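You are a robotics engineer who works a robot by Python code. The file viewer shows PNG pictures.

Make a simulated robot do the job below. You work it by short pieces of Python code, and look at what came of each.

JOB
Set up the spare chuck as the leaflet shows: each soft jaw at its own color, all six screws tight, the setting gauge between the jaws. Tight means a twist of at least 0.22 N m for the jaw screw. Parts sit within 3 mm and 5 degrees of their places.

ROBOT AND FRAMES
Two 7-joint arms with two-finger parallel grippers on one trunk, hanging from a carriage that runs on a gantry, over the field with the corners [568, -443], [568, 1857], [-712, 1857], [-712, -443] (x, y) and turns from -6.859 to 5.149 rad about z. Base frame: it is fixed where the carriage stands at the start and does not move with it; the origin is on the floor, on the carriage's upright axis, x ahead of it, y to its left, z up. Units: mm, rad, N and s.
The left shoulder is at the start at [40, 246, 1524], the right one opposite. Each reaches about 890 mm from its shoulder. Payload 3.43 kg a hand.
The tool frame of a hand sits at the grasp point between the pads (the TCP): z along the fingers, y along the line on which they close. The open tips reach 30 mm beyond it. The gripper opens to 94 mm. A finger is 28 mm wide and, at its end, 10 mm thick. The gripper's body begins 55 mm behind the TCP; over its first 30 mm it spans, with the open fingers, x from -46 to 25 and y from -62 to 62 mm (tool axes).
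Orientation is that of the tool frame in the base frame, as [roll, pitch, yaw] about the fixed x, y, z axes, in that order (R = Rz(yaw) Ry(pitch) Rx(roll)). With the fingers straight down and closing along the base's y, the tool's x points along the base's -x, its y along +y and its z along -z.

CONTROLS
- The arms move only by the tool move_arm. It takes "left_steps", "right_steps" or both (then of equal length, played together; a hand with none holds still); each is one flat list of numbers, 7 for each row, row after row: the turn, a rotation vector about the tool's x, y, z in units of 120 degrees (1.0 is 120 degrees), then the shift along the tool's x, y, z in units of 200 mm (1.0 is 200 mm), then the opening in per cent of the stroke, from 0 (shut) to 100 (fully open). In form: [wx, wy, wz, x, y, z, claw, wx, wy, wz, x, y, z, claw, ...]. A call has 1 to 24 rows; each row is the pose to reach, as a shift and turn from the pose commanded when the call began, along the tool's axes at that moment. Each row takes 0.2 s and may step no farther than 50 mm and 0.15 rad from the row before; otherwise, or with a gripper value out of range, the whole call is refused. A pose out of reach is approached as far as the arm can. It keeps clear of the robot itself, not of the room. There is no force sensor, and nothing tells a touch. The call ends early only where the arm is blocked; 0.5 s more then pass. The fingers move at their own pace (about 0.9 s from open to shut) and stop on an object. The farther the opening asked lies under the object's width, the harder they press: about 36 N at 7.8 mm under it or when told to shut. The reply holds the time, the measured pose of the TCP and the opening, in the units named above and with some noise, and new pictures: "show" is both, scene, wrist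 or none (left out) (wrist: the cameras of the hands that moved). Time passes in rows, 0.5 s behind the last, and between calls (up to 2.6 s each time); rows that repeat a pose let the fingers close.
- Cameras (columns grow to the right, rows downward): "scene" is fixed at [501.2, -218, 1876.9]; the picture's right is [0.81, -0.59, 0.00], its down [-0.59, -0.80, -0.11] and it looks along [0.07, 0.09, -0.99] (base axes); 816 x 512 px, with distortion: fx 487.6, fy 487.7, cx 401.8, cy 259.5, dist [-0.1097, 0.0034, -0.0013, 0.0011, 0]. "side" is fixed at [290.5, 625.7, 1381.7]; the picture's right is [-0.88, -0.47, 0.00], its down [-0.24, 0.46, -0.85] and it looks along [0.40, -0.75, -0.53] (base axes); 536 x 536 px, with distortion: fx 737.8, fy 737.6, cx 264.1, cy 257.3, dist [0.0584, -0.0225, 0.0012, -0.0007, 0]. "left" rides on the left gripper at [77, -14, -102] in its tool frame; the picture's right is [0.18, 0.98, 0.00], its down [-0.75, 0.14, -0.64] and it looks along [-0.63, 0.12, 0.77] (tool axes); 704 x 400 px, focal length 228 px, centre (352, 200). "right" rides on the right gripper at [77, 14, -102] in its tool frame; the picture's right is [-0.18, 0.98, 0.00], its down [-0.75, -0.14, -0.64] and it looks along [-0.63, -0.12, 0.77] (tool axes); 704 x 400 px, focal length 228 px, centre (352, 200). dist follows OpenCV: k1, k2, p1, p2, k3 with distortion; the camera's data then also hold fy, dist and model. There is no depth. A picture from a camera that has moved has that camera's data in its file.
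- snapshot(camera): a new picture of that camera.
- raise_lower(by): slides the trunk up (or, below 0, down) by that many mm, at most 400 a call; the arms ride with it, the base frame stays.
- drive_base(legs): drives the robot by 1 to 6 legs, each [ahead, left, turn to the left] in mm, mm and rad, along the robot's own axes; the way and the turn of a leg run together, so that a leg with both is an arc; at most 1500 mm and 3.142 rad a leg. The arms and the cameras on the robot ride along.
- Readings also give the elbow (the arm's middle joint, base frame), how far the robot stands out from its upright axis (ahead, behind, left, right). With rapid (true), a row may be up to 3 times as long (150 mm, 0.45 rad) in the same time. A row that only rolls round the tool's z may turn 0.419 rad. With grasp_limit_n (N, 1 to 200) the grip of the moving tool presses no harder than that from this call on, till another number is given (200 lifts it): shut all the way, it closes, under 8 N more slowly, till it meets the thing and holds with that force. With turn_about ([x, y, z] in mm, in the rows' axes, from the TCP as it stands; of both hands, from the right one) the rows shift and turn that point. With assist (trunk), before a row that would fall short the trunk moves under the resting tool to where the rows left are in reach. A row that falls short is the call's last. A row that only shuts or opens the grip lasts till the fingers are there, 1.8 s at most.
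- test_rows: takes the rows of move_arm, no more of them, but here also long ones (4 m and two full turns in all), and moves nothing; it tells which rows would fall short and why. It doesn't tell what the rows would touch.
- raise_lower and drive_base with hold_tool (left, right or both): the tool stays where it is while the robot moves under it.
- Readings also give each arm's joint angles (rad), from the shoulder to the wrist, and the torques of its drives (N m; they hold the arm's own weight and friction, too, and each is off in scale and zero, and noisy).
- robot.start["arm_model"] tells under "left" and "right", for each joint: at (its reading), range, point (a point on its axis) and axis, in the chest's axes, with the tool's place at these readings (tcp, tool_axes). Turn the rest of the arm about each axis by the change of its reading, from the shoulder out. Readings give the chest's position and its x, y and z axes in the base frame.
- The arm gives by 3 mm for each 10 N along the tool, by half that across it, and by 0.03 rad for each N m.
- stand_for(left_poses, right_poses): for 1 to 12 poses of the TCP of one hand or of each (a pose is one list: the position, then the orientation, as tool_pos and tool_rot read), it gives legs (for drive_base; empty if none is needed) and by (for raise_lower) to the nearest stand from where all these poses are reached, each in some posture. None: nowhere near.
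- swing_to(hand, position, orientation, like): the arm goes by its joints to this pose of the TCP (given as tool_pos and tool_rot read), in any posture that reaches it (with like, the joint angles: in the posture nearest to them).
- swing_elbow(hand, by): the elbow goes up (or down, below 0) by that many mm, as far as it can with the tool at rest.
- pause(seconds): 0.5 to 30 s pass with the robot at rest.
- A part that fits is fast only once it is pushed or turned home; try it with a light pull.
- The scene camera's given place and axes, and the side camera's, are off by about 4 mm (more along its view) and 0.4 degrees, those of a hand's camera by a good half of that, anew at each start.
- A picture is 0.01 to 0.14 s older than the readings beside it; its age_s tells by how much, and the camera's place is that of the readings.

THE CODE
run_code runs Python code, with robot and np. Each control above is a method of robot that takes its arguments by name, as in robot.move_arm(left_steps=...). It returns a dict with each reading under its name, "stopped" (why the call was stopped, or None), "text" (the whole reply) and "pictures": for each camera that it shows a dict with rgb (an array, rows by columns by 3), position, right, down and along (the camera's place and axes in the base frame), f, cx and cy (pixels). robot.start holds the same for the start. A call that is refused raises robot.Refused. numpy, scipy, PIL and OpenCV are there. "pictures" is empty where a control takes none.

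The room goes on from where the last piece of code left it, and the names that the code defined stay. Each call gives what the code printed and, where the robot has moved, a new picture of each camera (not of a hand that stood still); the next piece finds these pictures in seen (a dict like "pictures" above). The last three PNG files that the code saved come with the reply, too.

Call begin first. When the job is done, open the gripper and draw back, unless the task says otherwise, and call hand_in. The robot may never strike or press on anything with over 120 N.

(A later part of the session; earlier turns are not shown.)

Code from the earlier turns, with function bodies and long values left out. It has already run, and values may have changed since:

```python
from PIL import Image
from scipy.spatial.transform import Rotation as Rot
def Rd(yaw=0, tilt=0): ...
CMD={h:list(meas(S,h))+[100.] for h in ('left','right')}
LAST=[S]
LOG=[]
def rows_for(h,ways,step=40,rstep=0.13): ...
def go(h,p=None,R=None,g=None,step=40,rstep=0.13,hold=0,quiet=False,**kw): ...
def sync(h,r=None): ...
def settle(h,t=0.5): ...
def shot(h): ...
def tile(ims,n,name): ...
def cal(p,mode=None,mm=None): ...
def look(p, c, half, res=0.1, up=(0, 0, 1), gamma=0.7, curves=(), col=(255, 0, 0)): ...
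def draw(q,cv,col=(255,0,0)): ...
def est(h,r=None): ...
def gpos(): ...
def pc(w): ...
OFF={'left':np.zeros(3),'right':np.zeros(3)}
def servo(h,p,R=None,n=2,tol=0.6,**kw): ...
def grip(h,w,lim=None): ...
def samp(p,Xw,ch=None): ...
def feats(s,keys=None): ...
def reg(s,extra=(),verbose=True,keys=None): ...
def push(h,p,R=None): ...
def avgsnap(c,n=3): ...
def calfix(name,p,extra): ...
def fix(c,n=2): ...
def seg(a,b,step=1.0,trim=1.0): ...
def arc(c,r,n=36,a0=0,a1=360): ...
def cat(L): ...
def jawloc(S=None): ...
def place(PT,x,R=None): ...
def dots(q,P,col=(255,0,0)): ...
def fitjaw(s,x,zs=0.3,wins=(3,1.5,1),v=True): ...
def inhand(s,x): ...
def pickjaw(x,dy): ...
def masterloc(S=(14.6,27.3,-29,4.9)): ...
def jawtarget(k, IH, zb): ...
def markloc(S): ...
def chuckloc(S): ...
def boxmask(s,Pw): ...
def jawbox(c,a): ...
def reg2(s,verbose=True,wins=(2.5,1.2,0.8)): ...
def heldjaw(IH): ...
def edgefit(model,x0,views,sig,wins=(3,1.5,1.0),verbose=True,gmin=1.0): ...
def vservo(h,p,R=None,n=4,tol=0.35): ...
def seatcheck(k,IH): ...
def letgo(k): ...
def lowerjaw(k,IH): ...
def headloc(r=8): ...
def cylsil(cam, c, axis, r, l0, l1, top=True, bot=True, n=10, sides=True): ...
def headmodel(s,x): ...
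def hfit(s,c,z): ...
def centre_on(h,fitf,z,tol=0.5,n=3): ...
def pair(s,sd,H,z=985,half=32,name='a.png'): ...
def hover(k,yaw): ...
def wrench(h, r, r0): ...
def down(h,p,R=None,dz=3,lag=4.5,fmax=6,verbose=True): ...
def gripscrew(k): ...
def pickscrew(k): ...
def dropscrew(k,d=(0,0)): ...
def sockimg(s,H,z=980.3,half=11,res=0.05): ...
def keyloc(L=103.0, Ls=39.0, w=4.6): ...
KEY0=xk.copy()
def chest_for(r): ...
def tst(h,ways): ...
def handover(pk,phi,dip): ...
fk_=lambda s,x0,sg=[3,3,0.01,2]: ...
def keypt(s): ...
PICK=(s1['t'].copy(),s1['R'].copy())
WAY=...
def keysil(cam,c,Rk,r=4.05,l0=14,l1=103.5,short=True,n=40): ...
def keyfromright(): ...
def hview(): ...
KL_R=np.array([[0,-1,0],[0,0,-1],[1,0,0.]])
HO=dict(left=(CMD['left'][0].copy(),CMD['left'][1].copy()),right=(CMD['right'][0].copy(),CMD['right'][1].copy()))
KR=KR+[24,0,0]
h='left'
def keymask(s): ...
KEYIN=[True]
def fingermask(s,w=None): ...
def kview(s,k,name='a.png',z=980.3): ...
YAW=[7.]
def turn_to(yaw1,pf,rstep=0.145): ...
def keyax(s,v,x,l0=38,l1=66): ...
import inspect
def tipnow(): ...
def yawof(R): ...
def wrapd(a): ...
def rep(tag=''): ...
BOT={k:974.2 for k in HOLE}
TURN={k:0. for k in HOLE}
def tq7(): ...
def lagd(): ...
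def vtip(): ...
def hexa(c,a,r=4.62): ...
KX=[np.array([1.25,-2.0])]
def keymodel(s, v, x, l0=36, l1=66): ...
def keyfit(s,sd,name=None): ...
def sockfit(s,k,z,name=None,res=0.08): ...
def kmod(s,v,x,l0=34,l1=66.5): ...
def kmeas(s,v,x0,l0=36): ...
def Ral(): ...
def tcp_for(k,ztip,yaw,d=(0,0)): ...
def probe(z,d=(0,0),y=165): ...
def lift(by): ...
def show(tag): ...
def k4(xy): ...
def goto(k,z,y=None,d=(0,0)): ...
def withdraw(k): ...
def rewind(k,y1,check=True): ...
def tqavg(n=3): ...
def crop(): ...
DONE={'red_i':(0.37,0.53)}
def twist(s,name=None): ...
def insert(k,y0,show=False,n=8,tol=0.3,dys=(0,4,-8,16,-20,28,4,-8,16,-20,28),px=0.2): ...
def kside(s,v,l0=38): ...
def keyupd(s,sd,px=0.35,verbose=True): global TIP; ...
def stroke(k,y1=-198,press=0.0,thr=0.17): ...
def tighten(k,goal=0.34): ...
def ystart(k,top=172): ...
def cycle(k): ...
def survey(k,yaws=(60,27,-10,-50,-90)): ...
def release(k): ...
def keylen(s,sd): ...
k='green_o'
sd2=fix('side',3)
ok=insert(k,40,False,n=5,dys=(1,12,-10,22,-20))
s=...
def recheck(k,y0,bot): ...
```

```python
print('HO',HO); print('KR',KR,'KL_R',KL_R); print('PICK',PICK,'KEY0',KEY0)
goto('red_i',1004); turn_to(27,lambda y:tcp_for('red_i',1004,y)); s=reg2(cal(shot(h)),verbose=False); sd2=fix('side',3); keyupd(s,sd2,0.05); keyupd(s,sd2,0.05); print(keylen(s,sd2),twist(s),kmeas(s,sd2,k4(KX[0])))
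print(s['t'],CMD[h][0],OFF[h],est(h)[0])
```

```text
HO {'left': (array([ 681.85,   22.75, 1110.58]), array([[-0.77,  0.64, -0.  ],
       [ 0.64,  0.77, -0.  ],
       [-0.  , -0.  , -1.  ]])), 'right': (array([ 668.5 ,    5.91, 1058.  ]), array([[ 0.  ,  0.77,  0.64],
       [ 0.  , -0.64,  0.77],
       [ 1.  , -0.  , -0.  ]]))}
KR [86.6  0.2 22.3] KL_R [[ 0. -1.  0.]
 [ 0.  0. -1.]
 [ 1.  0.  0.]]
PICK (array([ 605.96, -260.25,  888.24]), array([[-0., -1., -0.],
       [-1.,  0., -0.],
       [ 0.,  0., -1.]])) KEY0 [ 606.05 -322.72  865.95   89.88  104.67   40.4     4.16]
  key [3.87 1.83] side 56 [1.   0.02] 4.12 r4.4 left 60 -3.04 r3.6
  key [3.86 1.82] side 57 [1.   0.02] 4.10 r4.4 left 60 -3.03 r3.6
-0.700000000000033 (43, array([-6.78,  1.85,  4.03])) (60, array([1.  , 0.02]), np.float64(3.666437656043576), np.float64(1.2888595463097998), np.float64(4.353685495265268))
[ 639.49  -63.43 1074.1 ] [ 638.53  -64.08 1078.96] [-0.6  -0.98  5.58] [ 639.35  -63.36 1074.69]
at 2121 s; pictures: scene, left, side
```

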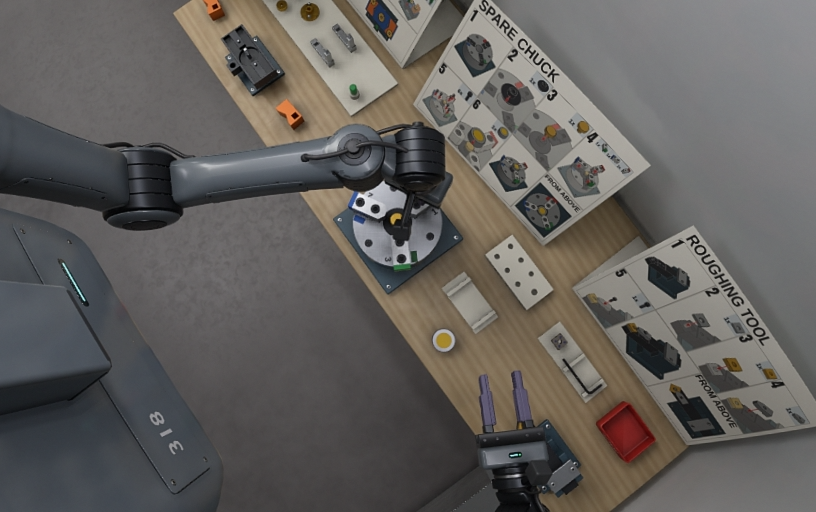

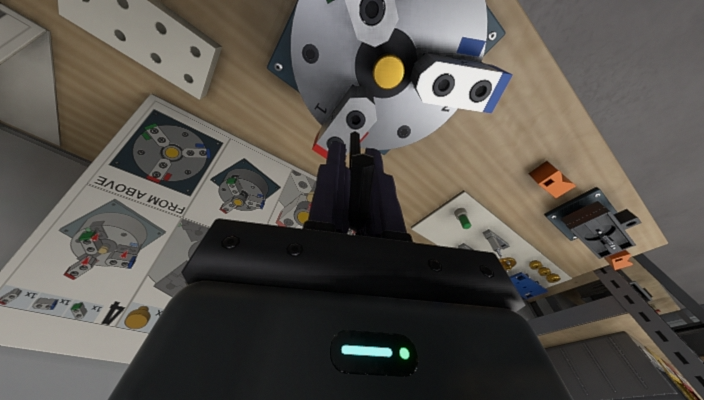

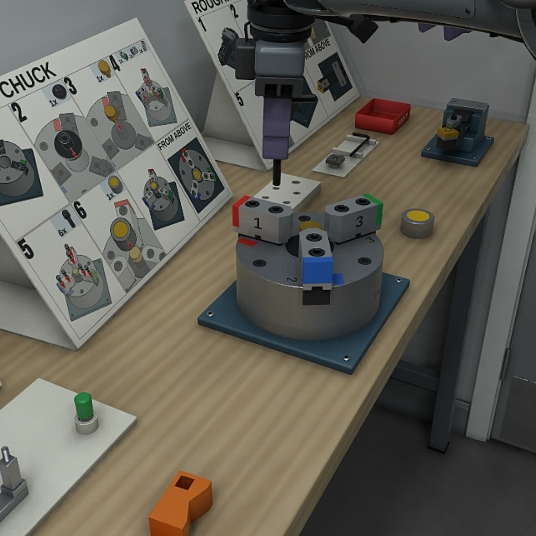

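```python
RG=HO['right'][1]; pRr=HO['right'][0].copy(); RL0=HO['left'][1]
Rkl=Rot.from_euler('y',1.8,degrees=True).as_matrix()@Rot.from_euler('z',-7,degrees=True).as_matrix()
cL=np.array([0.5,1.8,-37.]); RL1=RL0@Rkl.T
KR=np.array([88.,0.2,22.3]); ck=pRr+[-0.5,0,1]+RG@KR
pL1=ck-RL1@cL; print(ck,pL1,yawof(RL1))
go(h,np.array([640,-60,1125.])+OFF[h],quiet=True)
print(tst(h,[(pL1+[0,0,15]+OFF[h],RL1),(pL1+OFF[h],RL1)])[:200])
go(h,pL1+[0,0,15]+OFF[h],RL1,quiet=True); YAW[0]=yawof(RL1); KEYIN[0]=True
W=[(np.array([570.,-330,1110]),CMD['right'][1]),(np.array([600.,-120,1100]),RG),(np.array([633.1,-36.2,1058]),RG)]
print(tst('right',W+[(pRr,RG)])[:300])
for p_,R_ in W: go('right',p_,R_,pc(30),quiet=True)
servo('right',pRr-RG[:,2]*55,RG); servo('left',pL1,RL1)
servo('right',pRr+[-0.5,0,1]-RG[:,2]*25,RG)
KR=np.array([88.,0.2,47.3]); sl,sr,sd=hview()
```

```text
[ 682.49   22.87 1147.  ] [ 682.31   20.42 1110.03] -47.00000000000001
every row is in reach
every row is in reach
right at [ 633.97  -36.01 1058.59] err [0.82 0.21 0.59] rot [-0.14  0.06  0.07] w 29.7
left at [ 682.17   20.52 1110.5 ] err [-0.13  0.1   0.47] rot [-0.35  0.1   0.26] w 11.0
right at [ 651.79  -13.65 1058.79] err [-0.15 -0.41 -0.21] rot [-0.17  0.02  0.11] w 29.7
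corner in left frame [ -0.75   2.24 -35.82] [-0.23  1.85 -6.69]
at 2132 s; pictures: scene, right, left, side, a.png
```

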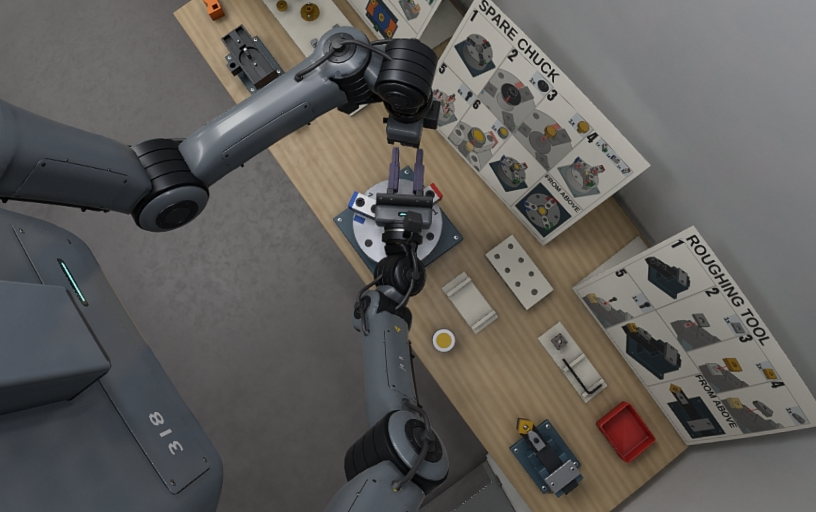

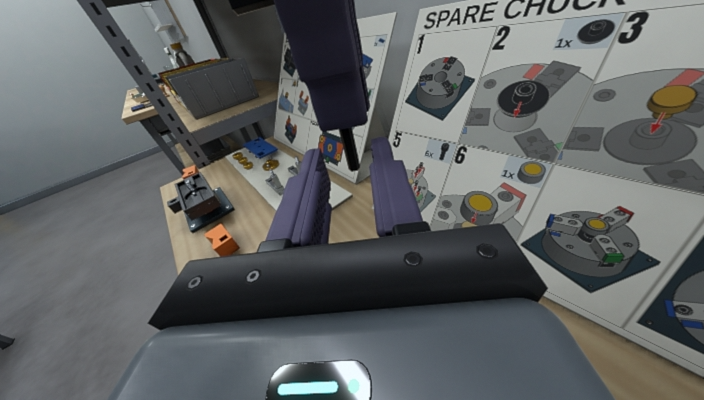

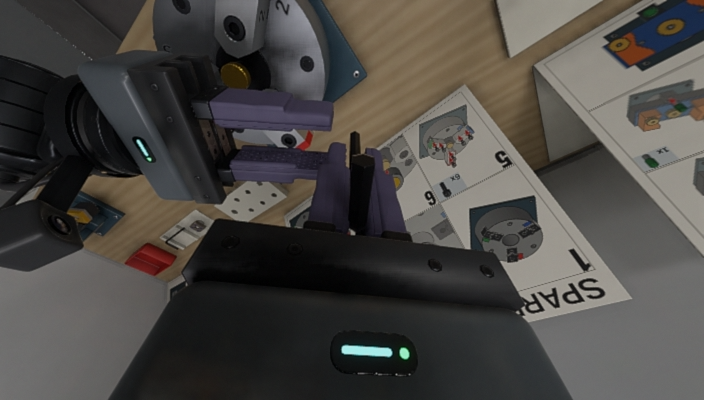

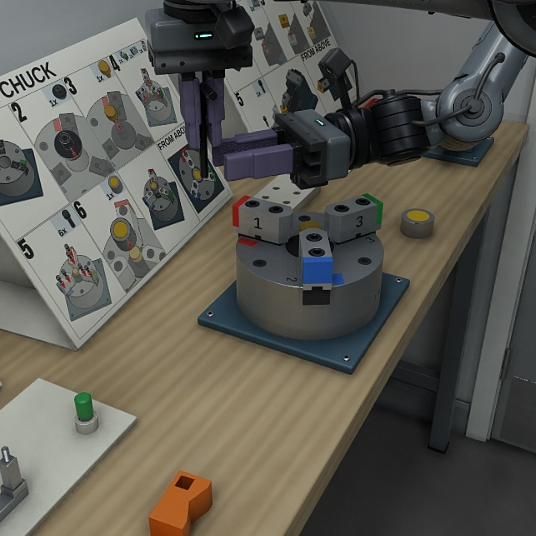

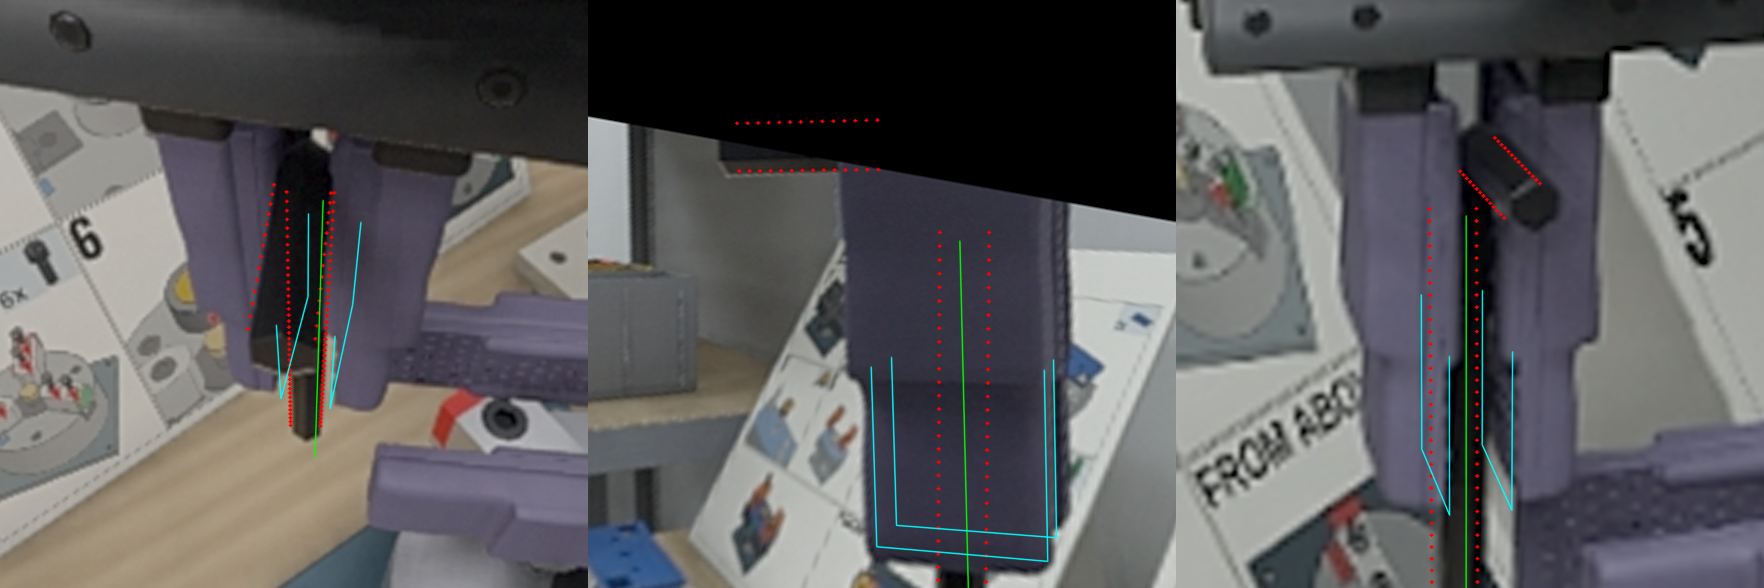

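```python
KR=np.array([88.,0.2,22.3]); r0=LAST[0]
servo('right',pRr+[-0.5,0,1]-RG[:,2]*10,RG,n=0); servo('right',pRr+[-0.5,0,1],RG)
print(wrench('right',LAST[0],r0))
grip('right',0,200); settle('right')
print(wrench('right',LAST[0],r0),wrench('left',LAST[0],r0),LAST[0]['left_gripper_width'])
def hv():
    sl=cal(shot('left')); sr=cal(shot('right')); sd=fix('side',2); c,Rk=keyfromright(); ims=[]
    for v in (sl,sr,sd):
        q=dots(look(v,c+[-5,5,-55],62,0.2),keysil(v['position'],c,Rk)[0]); ims.append(q['rgb'])
    tile(ims,3,'a.png'); print('corner in left frame',sl['R'].T@(c-sl['t']),np.degrees(Rot.from_matrix(sl['R'].T@Rk@KL_R.T).as_rotvec()))
    return sl,sr,sd
sl,sr,sd=hv()
```

```text
right at [ 661.5    -2.05 1058.75] err [-0.08 -0.3  -0.25] rot [-0.15  0.14  0.09] w 29.7
right at [ 667.31    6.77 1059.24] err [-0.7   0.86  0.24] rot [-0.19  0.07  0.1 ] w 29.7
[-0.35 -1.42  1.11 -0.21  0.11  0.05]
width 7.5
[-0.42 -1.24  0.1  -0.05 -0.03  0.18] [-0.66 -0.62  1.    0.1  -0.13  0.03] 11.0
corner in left frame [  1.43   1.71 -36.21] [-0.2   1.71 -6.73]
at 2137 s; pictures: scene, right, side, a.png
```

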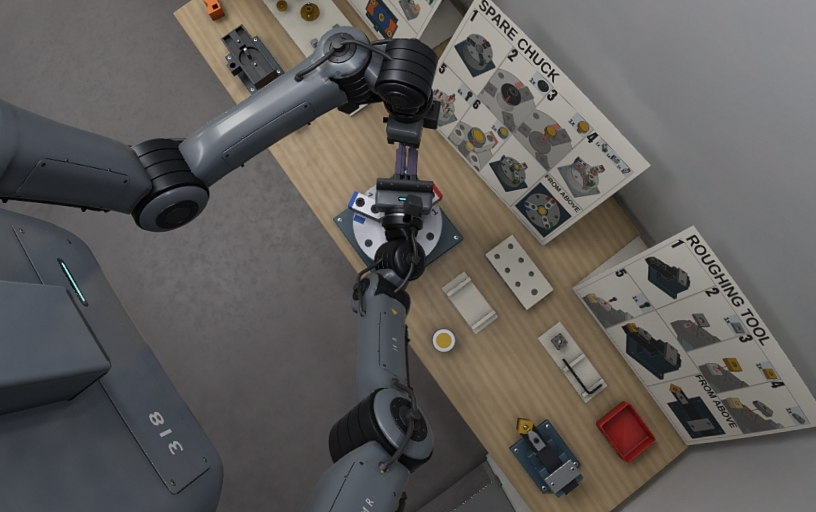

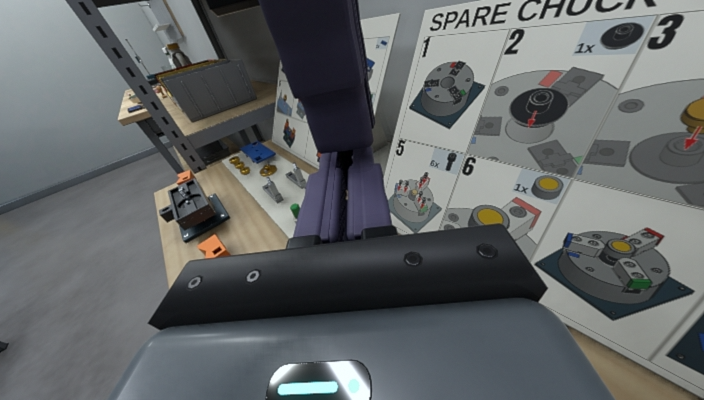

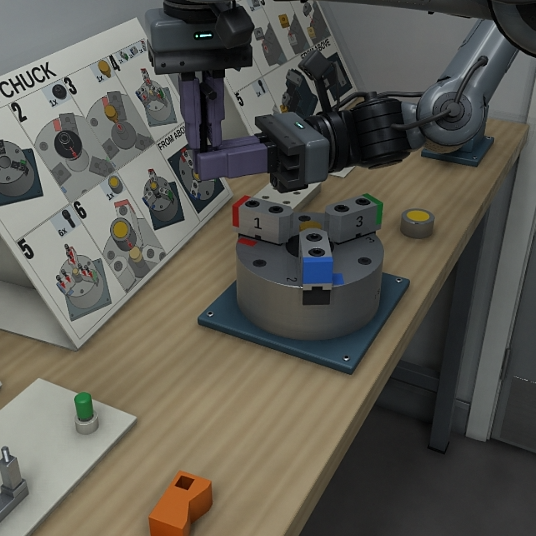

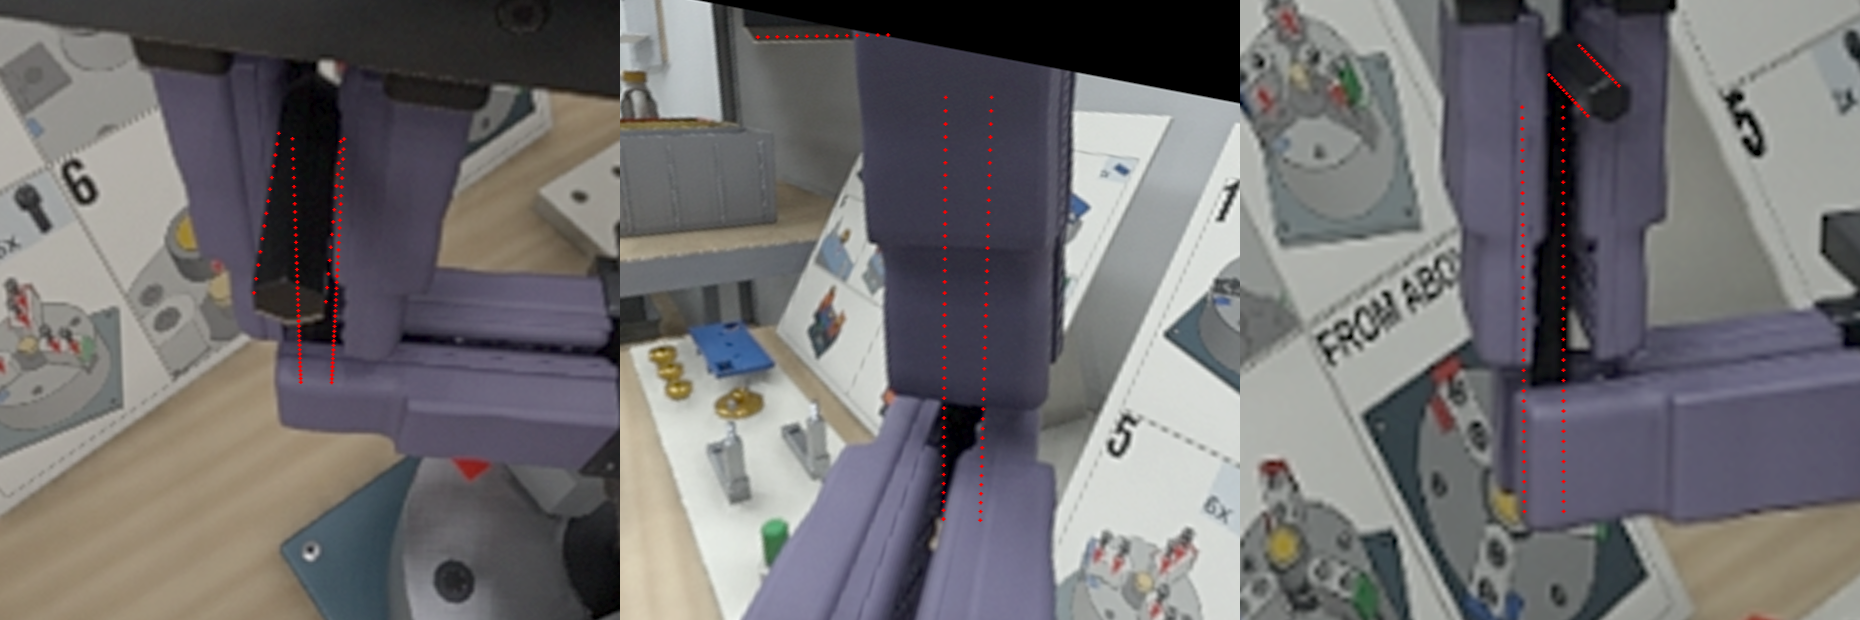

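```python
grip('left',27); settle('left')
c,Rk=keyfromright(); print(c,LAST[0]['right_gripper_width'])
pL2=c-RL0@np.array([0.5,0.0,-11.]); print(pL2)
go('left',pL2+[0,0,-14]+OFF['left'],RL0,quiet=True,step=8,rstep=0.05); servo('left',pL2,RL0,step=8)
sl,sr,sd=hv()
```

```text
width 27.3
[ 681.99   23.81 1147.04] 7.5
[ 682.37   23.49 1136.04]
left at [ 682.24   23.4  1136.06] err [-0.13 -0.09  0.01] rot [-0.12 -0.01  0.04] w 27.3
corner in left frame [  0.42   0.03 -11.06] [ 0.2   0.04 -0.02]
at 2143 s; pictures: scene, right, left, side, a.png
```

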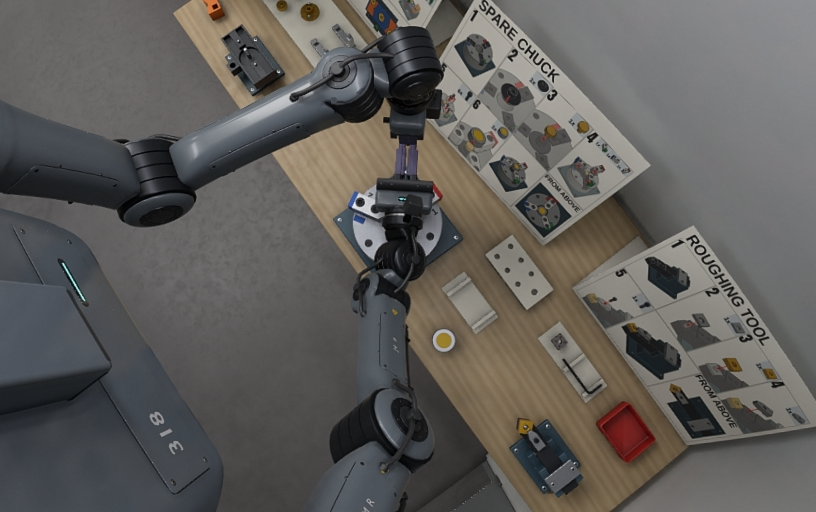

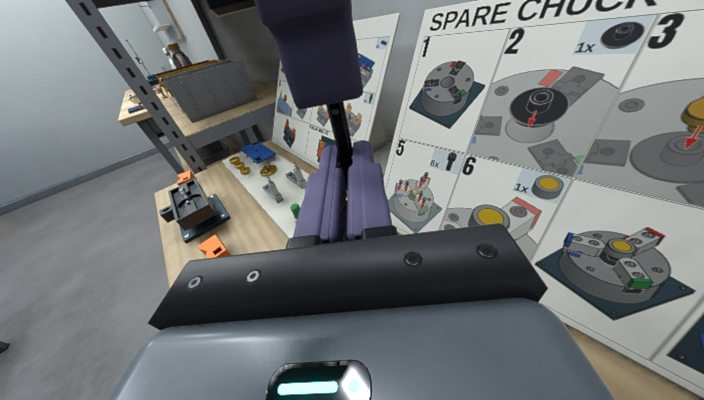

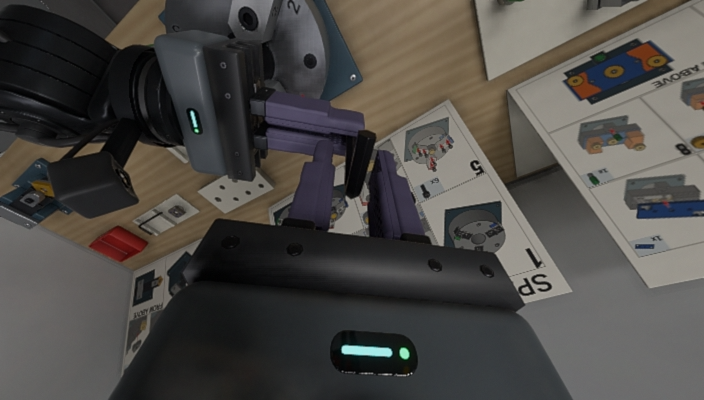

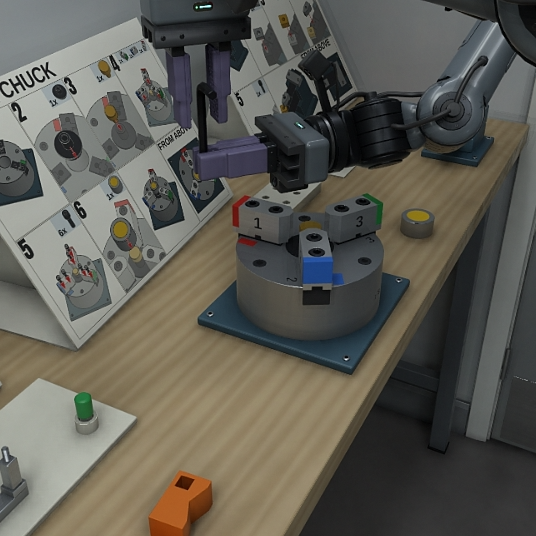

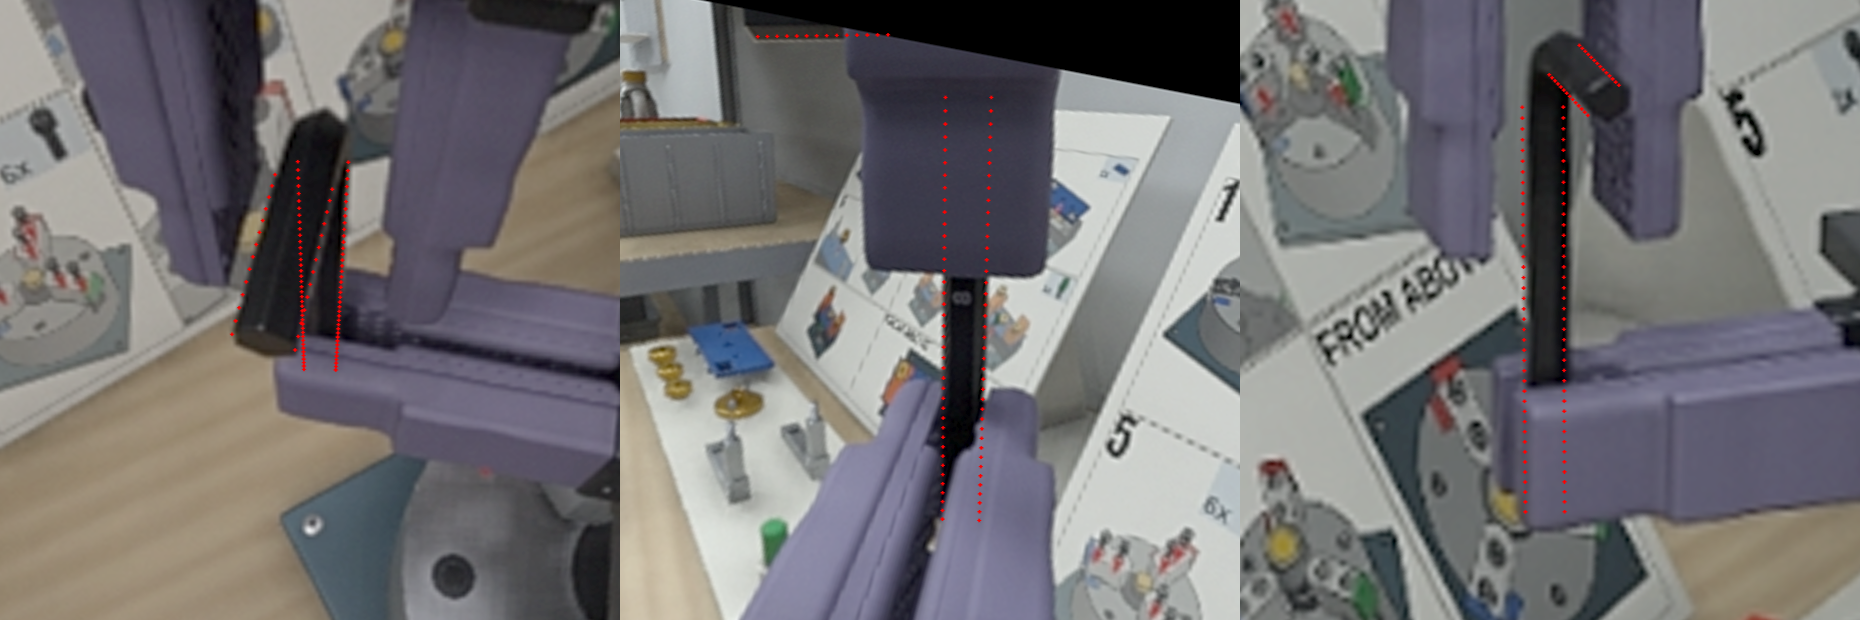

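```python
r=grip('left',0); settle('left'); w=LAST[0]['left_gripper_width']; print(w); assert 9<w<13
grip('right',24); settle('right')
servo('left',pL2+[0,0,-25.4],RL0,step=9)
KR=np.array([62.6,0.2,22.3]); sl,sr,sd=hv(); Image.open('a.png').save('b.png')
grip('right',0,200); settle('right'); print(LAST[0]['right_gripper_width'],LAST[0]['left_gripper_width'])
sl,sr,sd=hv()
```

```text
width 11.3
11.3
width 23.7
left at [ 683.18   23.08 1110.4 ] err [ 0.8  -0.41 -0.24] rot [-0.1  -0.07  0.01] w 11.3
corner in left frame [  1.98   0.19 -11.01] [ 0.17  0.12 -0.02]
width 7.7
7.7 11.3
corner in left frame [ -0.25   0.27 -11.88] [0.15 0.26 0.08]
at 2152 s; pictures: scene, right, left, side, b.png, a.png
```

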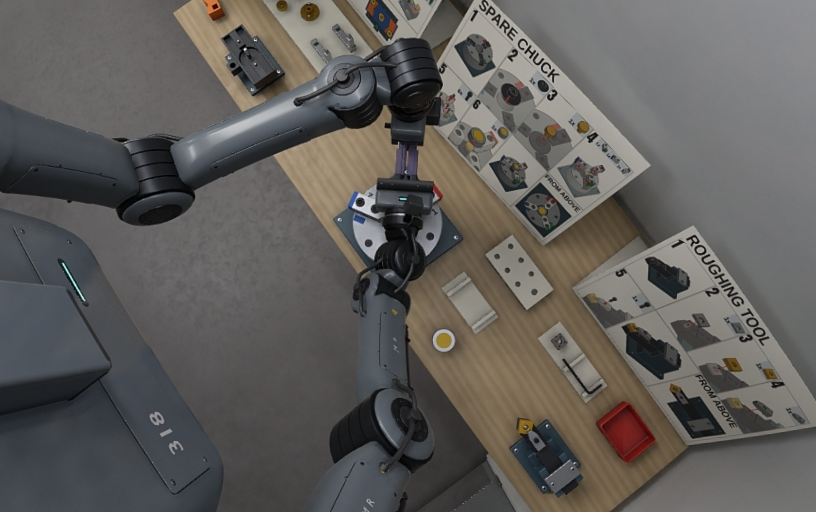

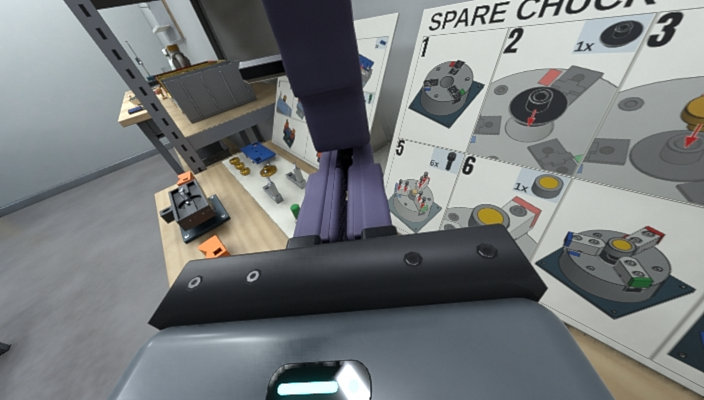

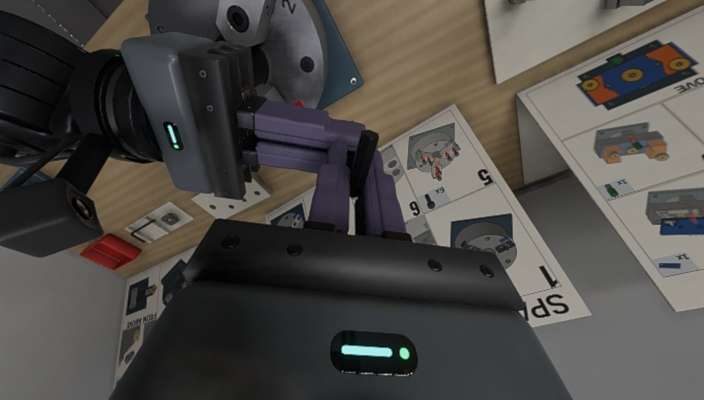

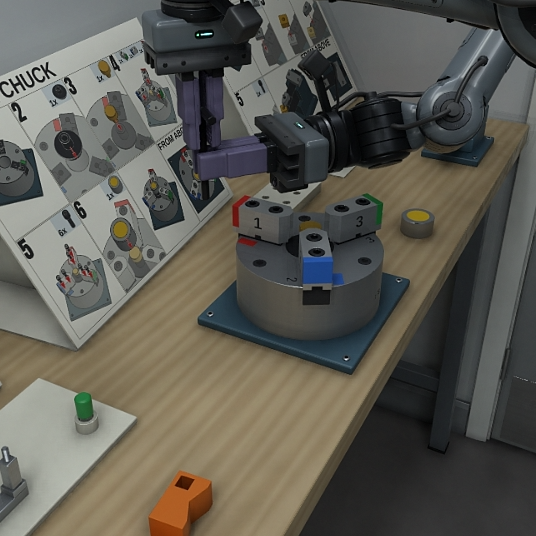

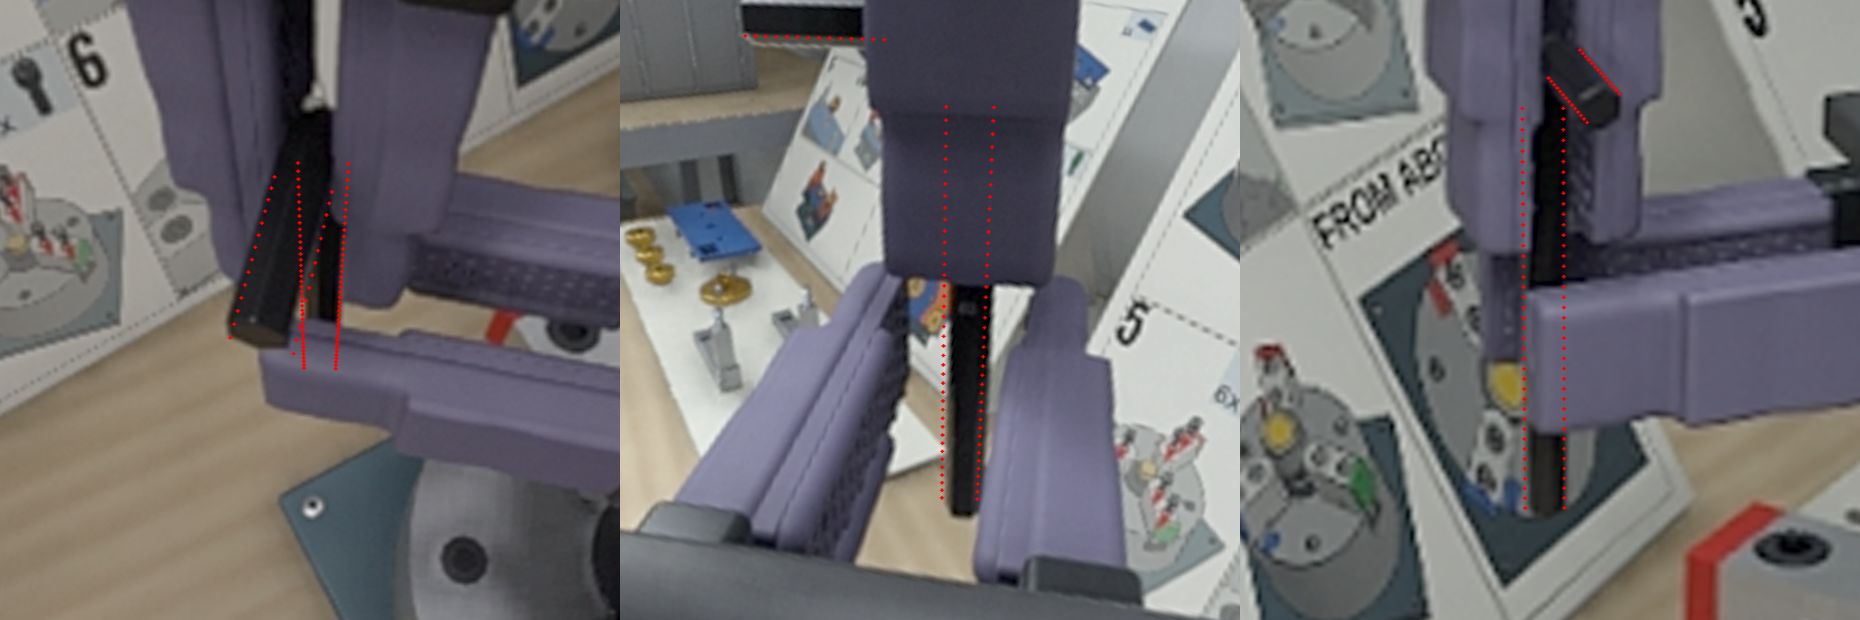

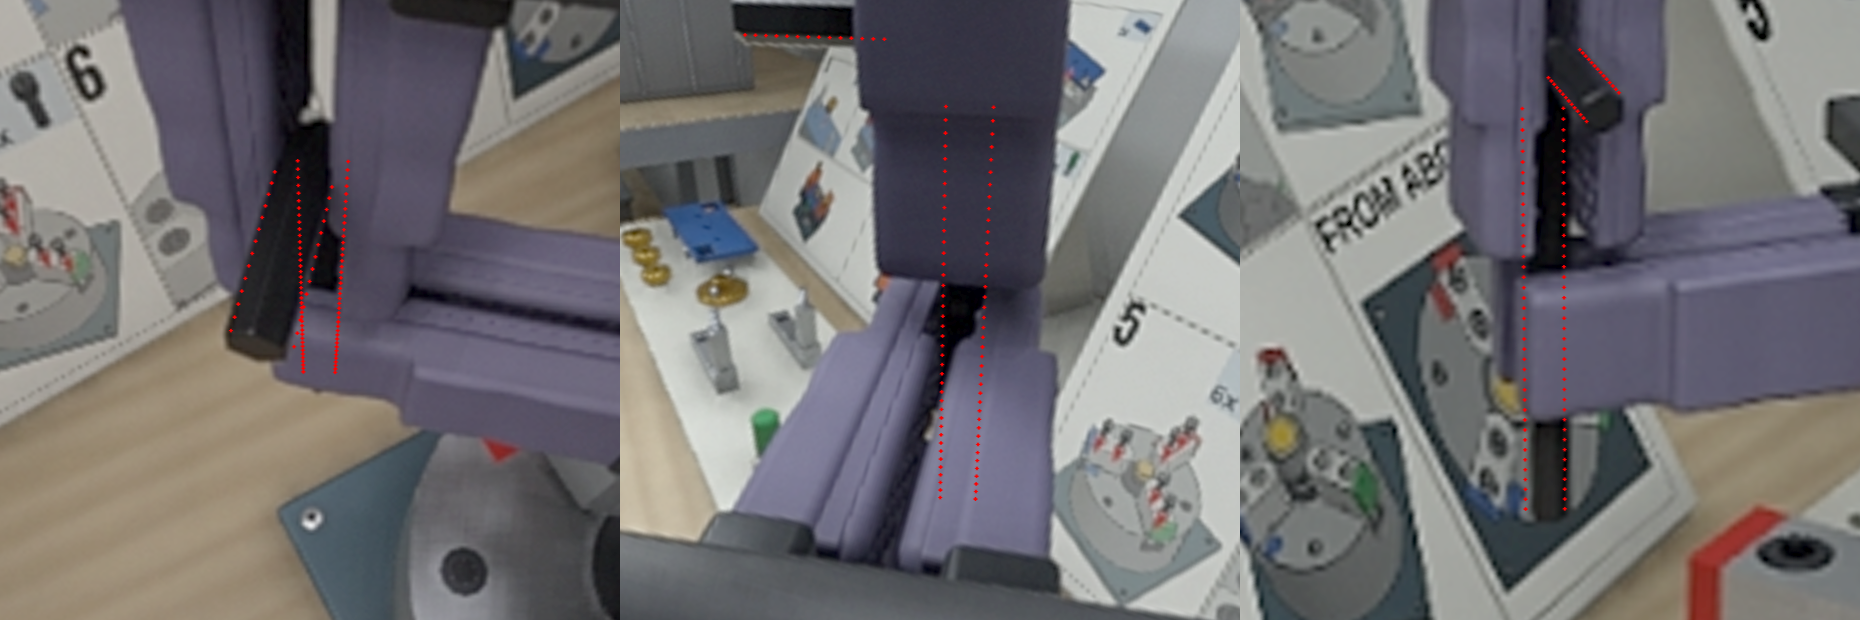

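```python
grip('left',32); settle('left'); KEYIN[0]=False
go('left',np.array([682.3,23.5,1163.])+OFF['left'],RL0,quiet=True,step=20)
go('left',np.array([690,94,1166.])+OFF['left'],RL0,quiet=True)
go('left',np.array([685,200,1158.])+OFF['left'],LOG[621][2],quiet=False)
BACK=[(LOG[i][1],LOG[i][2]) for i in (627,626,625,624,623,622)]
print(tst('right',BACK)[:400])
for p_,R_ in BACK: go('right',p_,R_,quiet=False)
go('right',[606.1,-259.5,935],Rd(90))
```

```text
width 32.5
left t 2157.3 pos [ 684.6  201.4 1158.7] err [ 0.01  3.5  -5.06] rerr(deg) [-0.31  0.25  0.4 ] w 32.5 q [ 0.09  0.05  0.06  1.73  0.46 -1.77 -0.85]
every row is in reach
right t 2157.9 pos [ 664.6    5.  1070.7] err [-1.9   1.09  0.7 ] rerr(deg) [-0.14  0.07 -0.19] w 7.7 q [ 0.44  0.04 -1.72  0.73  0.82  0.35 -2.18]
right t 2158.7 pos [ 644.6  -26.1 1100.6] err [-1.9  -0.01  0.6 ] rerr(deg) [-0.21  0.18 -0.  ] w 7.7 q [ 0.52  0.23 -1.85  1.08  0.88  0.18 -2.22]
right t 2160.1 pos [ 626.8 -130.5 1131. ] err [-3.2 -0.5  1. ] rerr(deg) [-0.26  0.21 -0.02] w 7.7 q [ 0.8   0.69 -1.91  1.78  0.39 -0.36 -2.2 ]
right t 2162.4 pos [ 628.1 -150.7 1131.6] err [-1.9 -0.7  1.6] rerr(deg) [-0.23  0.06 -0.11] w 7.7 q [ 0.91  0.7  -1.65  1.62 -0.47  0.15 -0.89]
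right t 2165.4 pos [ 629.4 -169.2 1120.1] err [-0.6  0.8  0.1] rerr(deg) [-0.48 -0.02  0.14] w 7.7 q [ 0.73  0.7  -1.35  1.59 -0.72  0.03  0.55]
right t 2167.4 pos [ 605.2 -258.8 1080.3] err [-0.8  0.2  0.3] rerr(deg) [ 0.    0.15 -0.18] w 7.7 q [ 0.91  0.56 -1.55  1.6  -1.22 -0.55  0.93]
right t 2168.9 pos [ 605.3 -258.2  934.6] err [-0.8  1.3 -0.4] rerr(deg) [-0.06  0.03 -0.13] w 7.7 q [ 0.76  0.36 -1.67  1.08 -0.83 -0.46  0.58]
at 2169 s; pictures: scene, right, left, side
```

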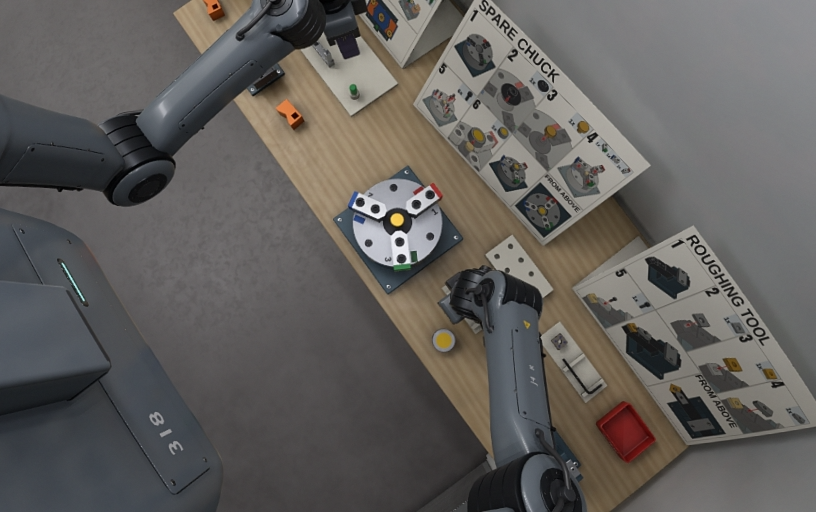

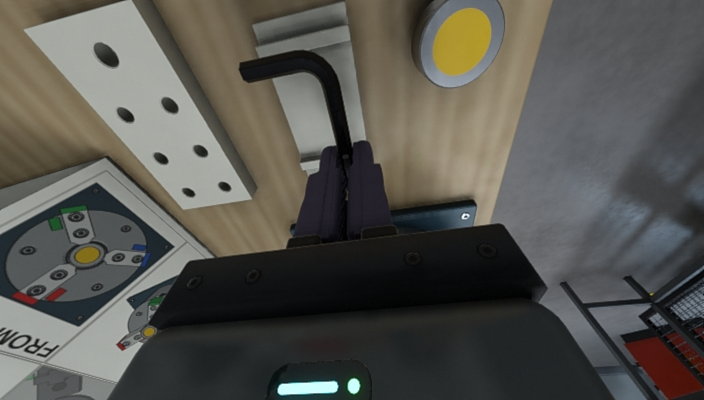

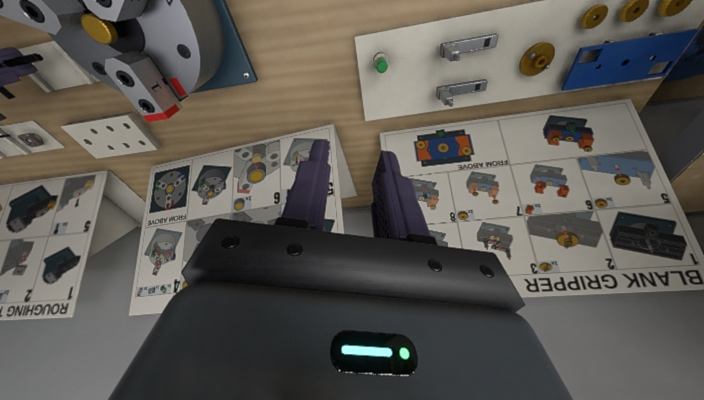

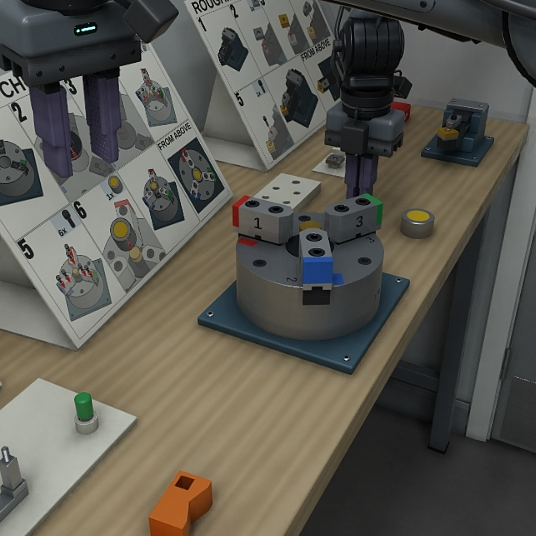

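```python
h='right'
servo(h,PICK[0]+[0,0,12],PICK[1],step=15)
sr=cal(shot(h)); c,Rk=keyfromright()
def kmodel(x):
    R=Rot.from_rotvec(np.radians(x[3:])).as_matrix()@Rk
    return keysil(sr['position'],c+x[:3],R,l1=46)
x=edgefit(kmodel,np.zeros(6),[sr],[1.5,1.5,1.,2,1,1]); print(c,x)
q=look(sr,c+[10,15,-5],55,0.13,gamma=0.6); dots(q,kmodel(x)[0])
for y in (-238,-323): draw(q,np.array([[580,y,861.5],[632,y,861.5]]),(0,255,0))
Image.fromarray(q['rgb']).save('a.png')
```

```text
right at [ 605.76 -260.11  899.79] err [-0.2   0.14 -0.45] rot [ 0.02 -0.01 -0.11] w 7.7
fit [-0.22  1.31  0.04 -8.34 -1.73 -0.25] n 108 of 108 inl 56
[ 605.38 -322.75  877.64] [-0.22  1.31  0.04 -8.34 -1.73 -0.25]
at 2171 s; pictures: scene, right, side, a.png
```

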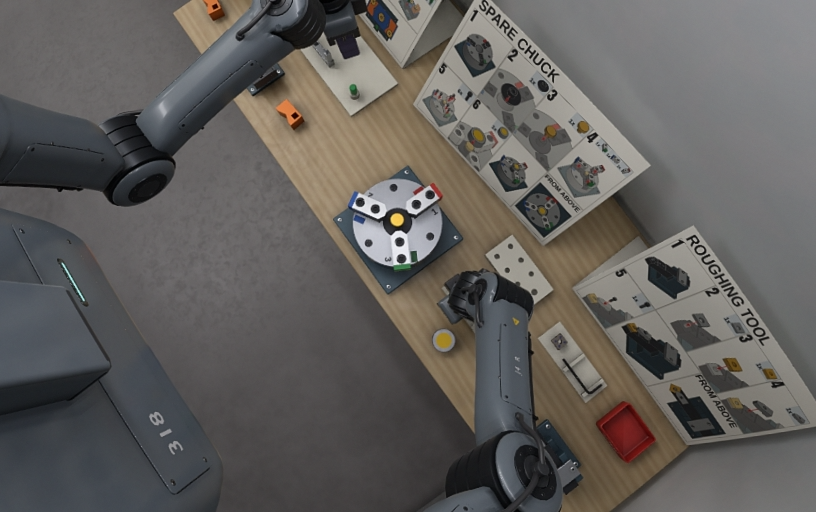

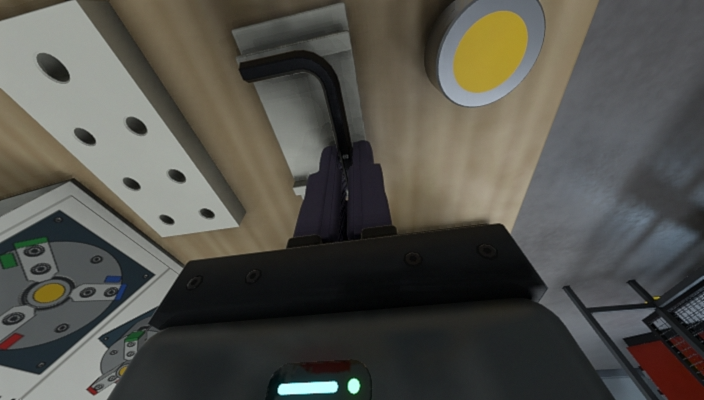

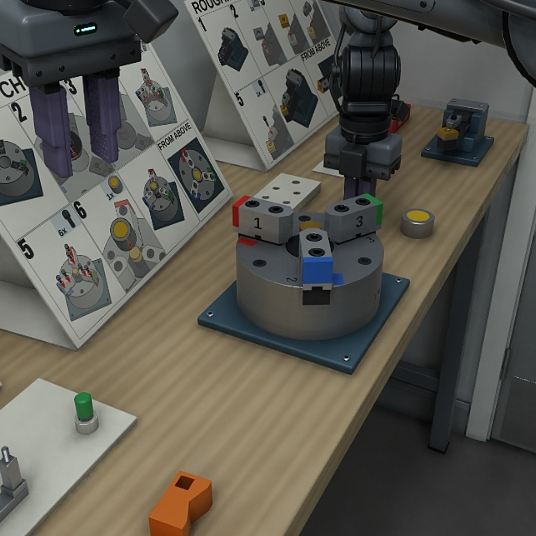

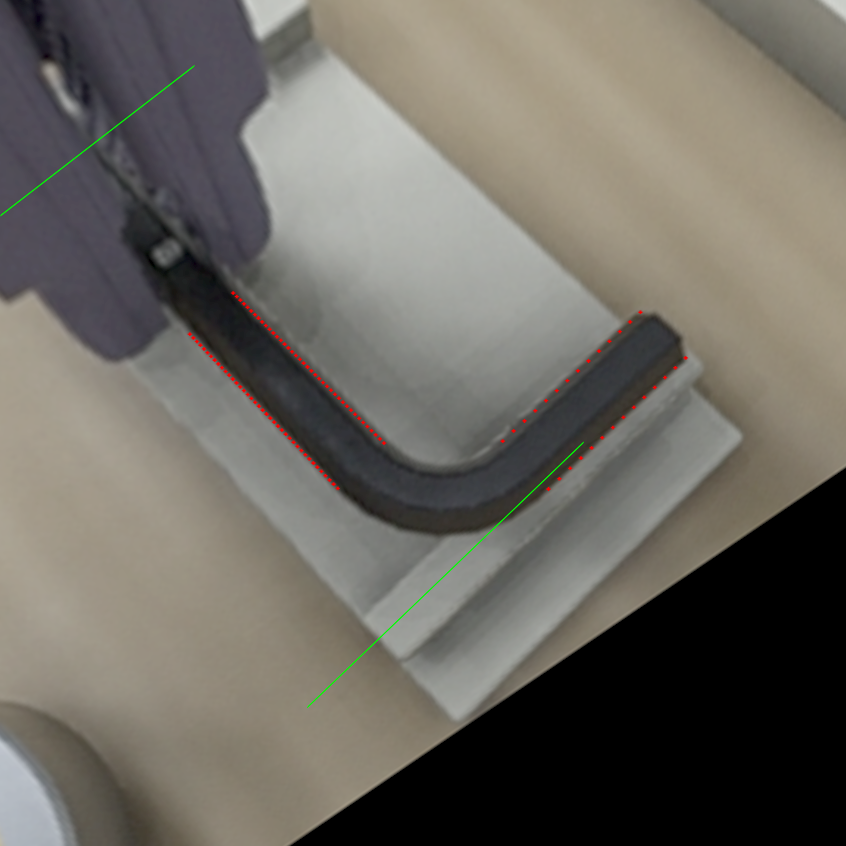

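```python
P=PICK[0]+[0.2,-1.0,0]
servo(h,P+[0,0,5],PICK[1],step=8); r0=LAST[0]
for dz in (2.5,0.5,-0.7):
    r=go(h,P+[0,0,dz]+OFF[h],quiet=True); F=wrench(h,r,r0); print(dz,est(h)[0]-P,F)
    if F[2]>4: break
grip(h,14); grip(h,26); settle(h)
go(h,P+[0,0,60]+OFF[h],quiet=False,step=15)
sr=cal(shot(h))
Rk0=PICK[1]@np.diag([-1.,1,-1]); c0=np.array(KEY0[:3])
def kmodel(x):
    return keysil(sr['position'],c0+[x[0],x[1],0],Rot.from_euler('z',x[2],degrees=True).as_matrix()@Rk0,l1=60)
x=edgefit(kmodel,np.zeros(3),[sr],[2,2,2]); 
q=look(sr,c0+[10,35,0],70,0.17,gamma=0.6); dots(q,kmodel(np.zeros(3))[0]); Image.fromarray(q['rgb']).save('a.png')
```

```text
right at [ 606.82 -261.89  892.51] err [ 0.66 -0.63 -0.73] rot [ 0.01 -0.04 -0.15] w 7.7
2.5 [ 0.35 -0.19  1.41] [-1.29 -0.7   5.26 -0.08 -0.19 -0.06]
width 13.8
width 25.7
right t 2177.1 pos [ 606.9 -263.4  948.7] err [-0.89 -1.04  1.33] rerr(deg) [-0.05 -0.05 -0.06] w 25.7 q [ 0.78  0.4  -1.67  1.15 -0.85 -0.48  0.61]
fit [ 0.13 -0.2  -0.61] n 108 of 108 inl 107
at 2178 s; pictures: scene, right, side, a.png
```

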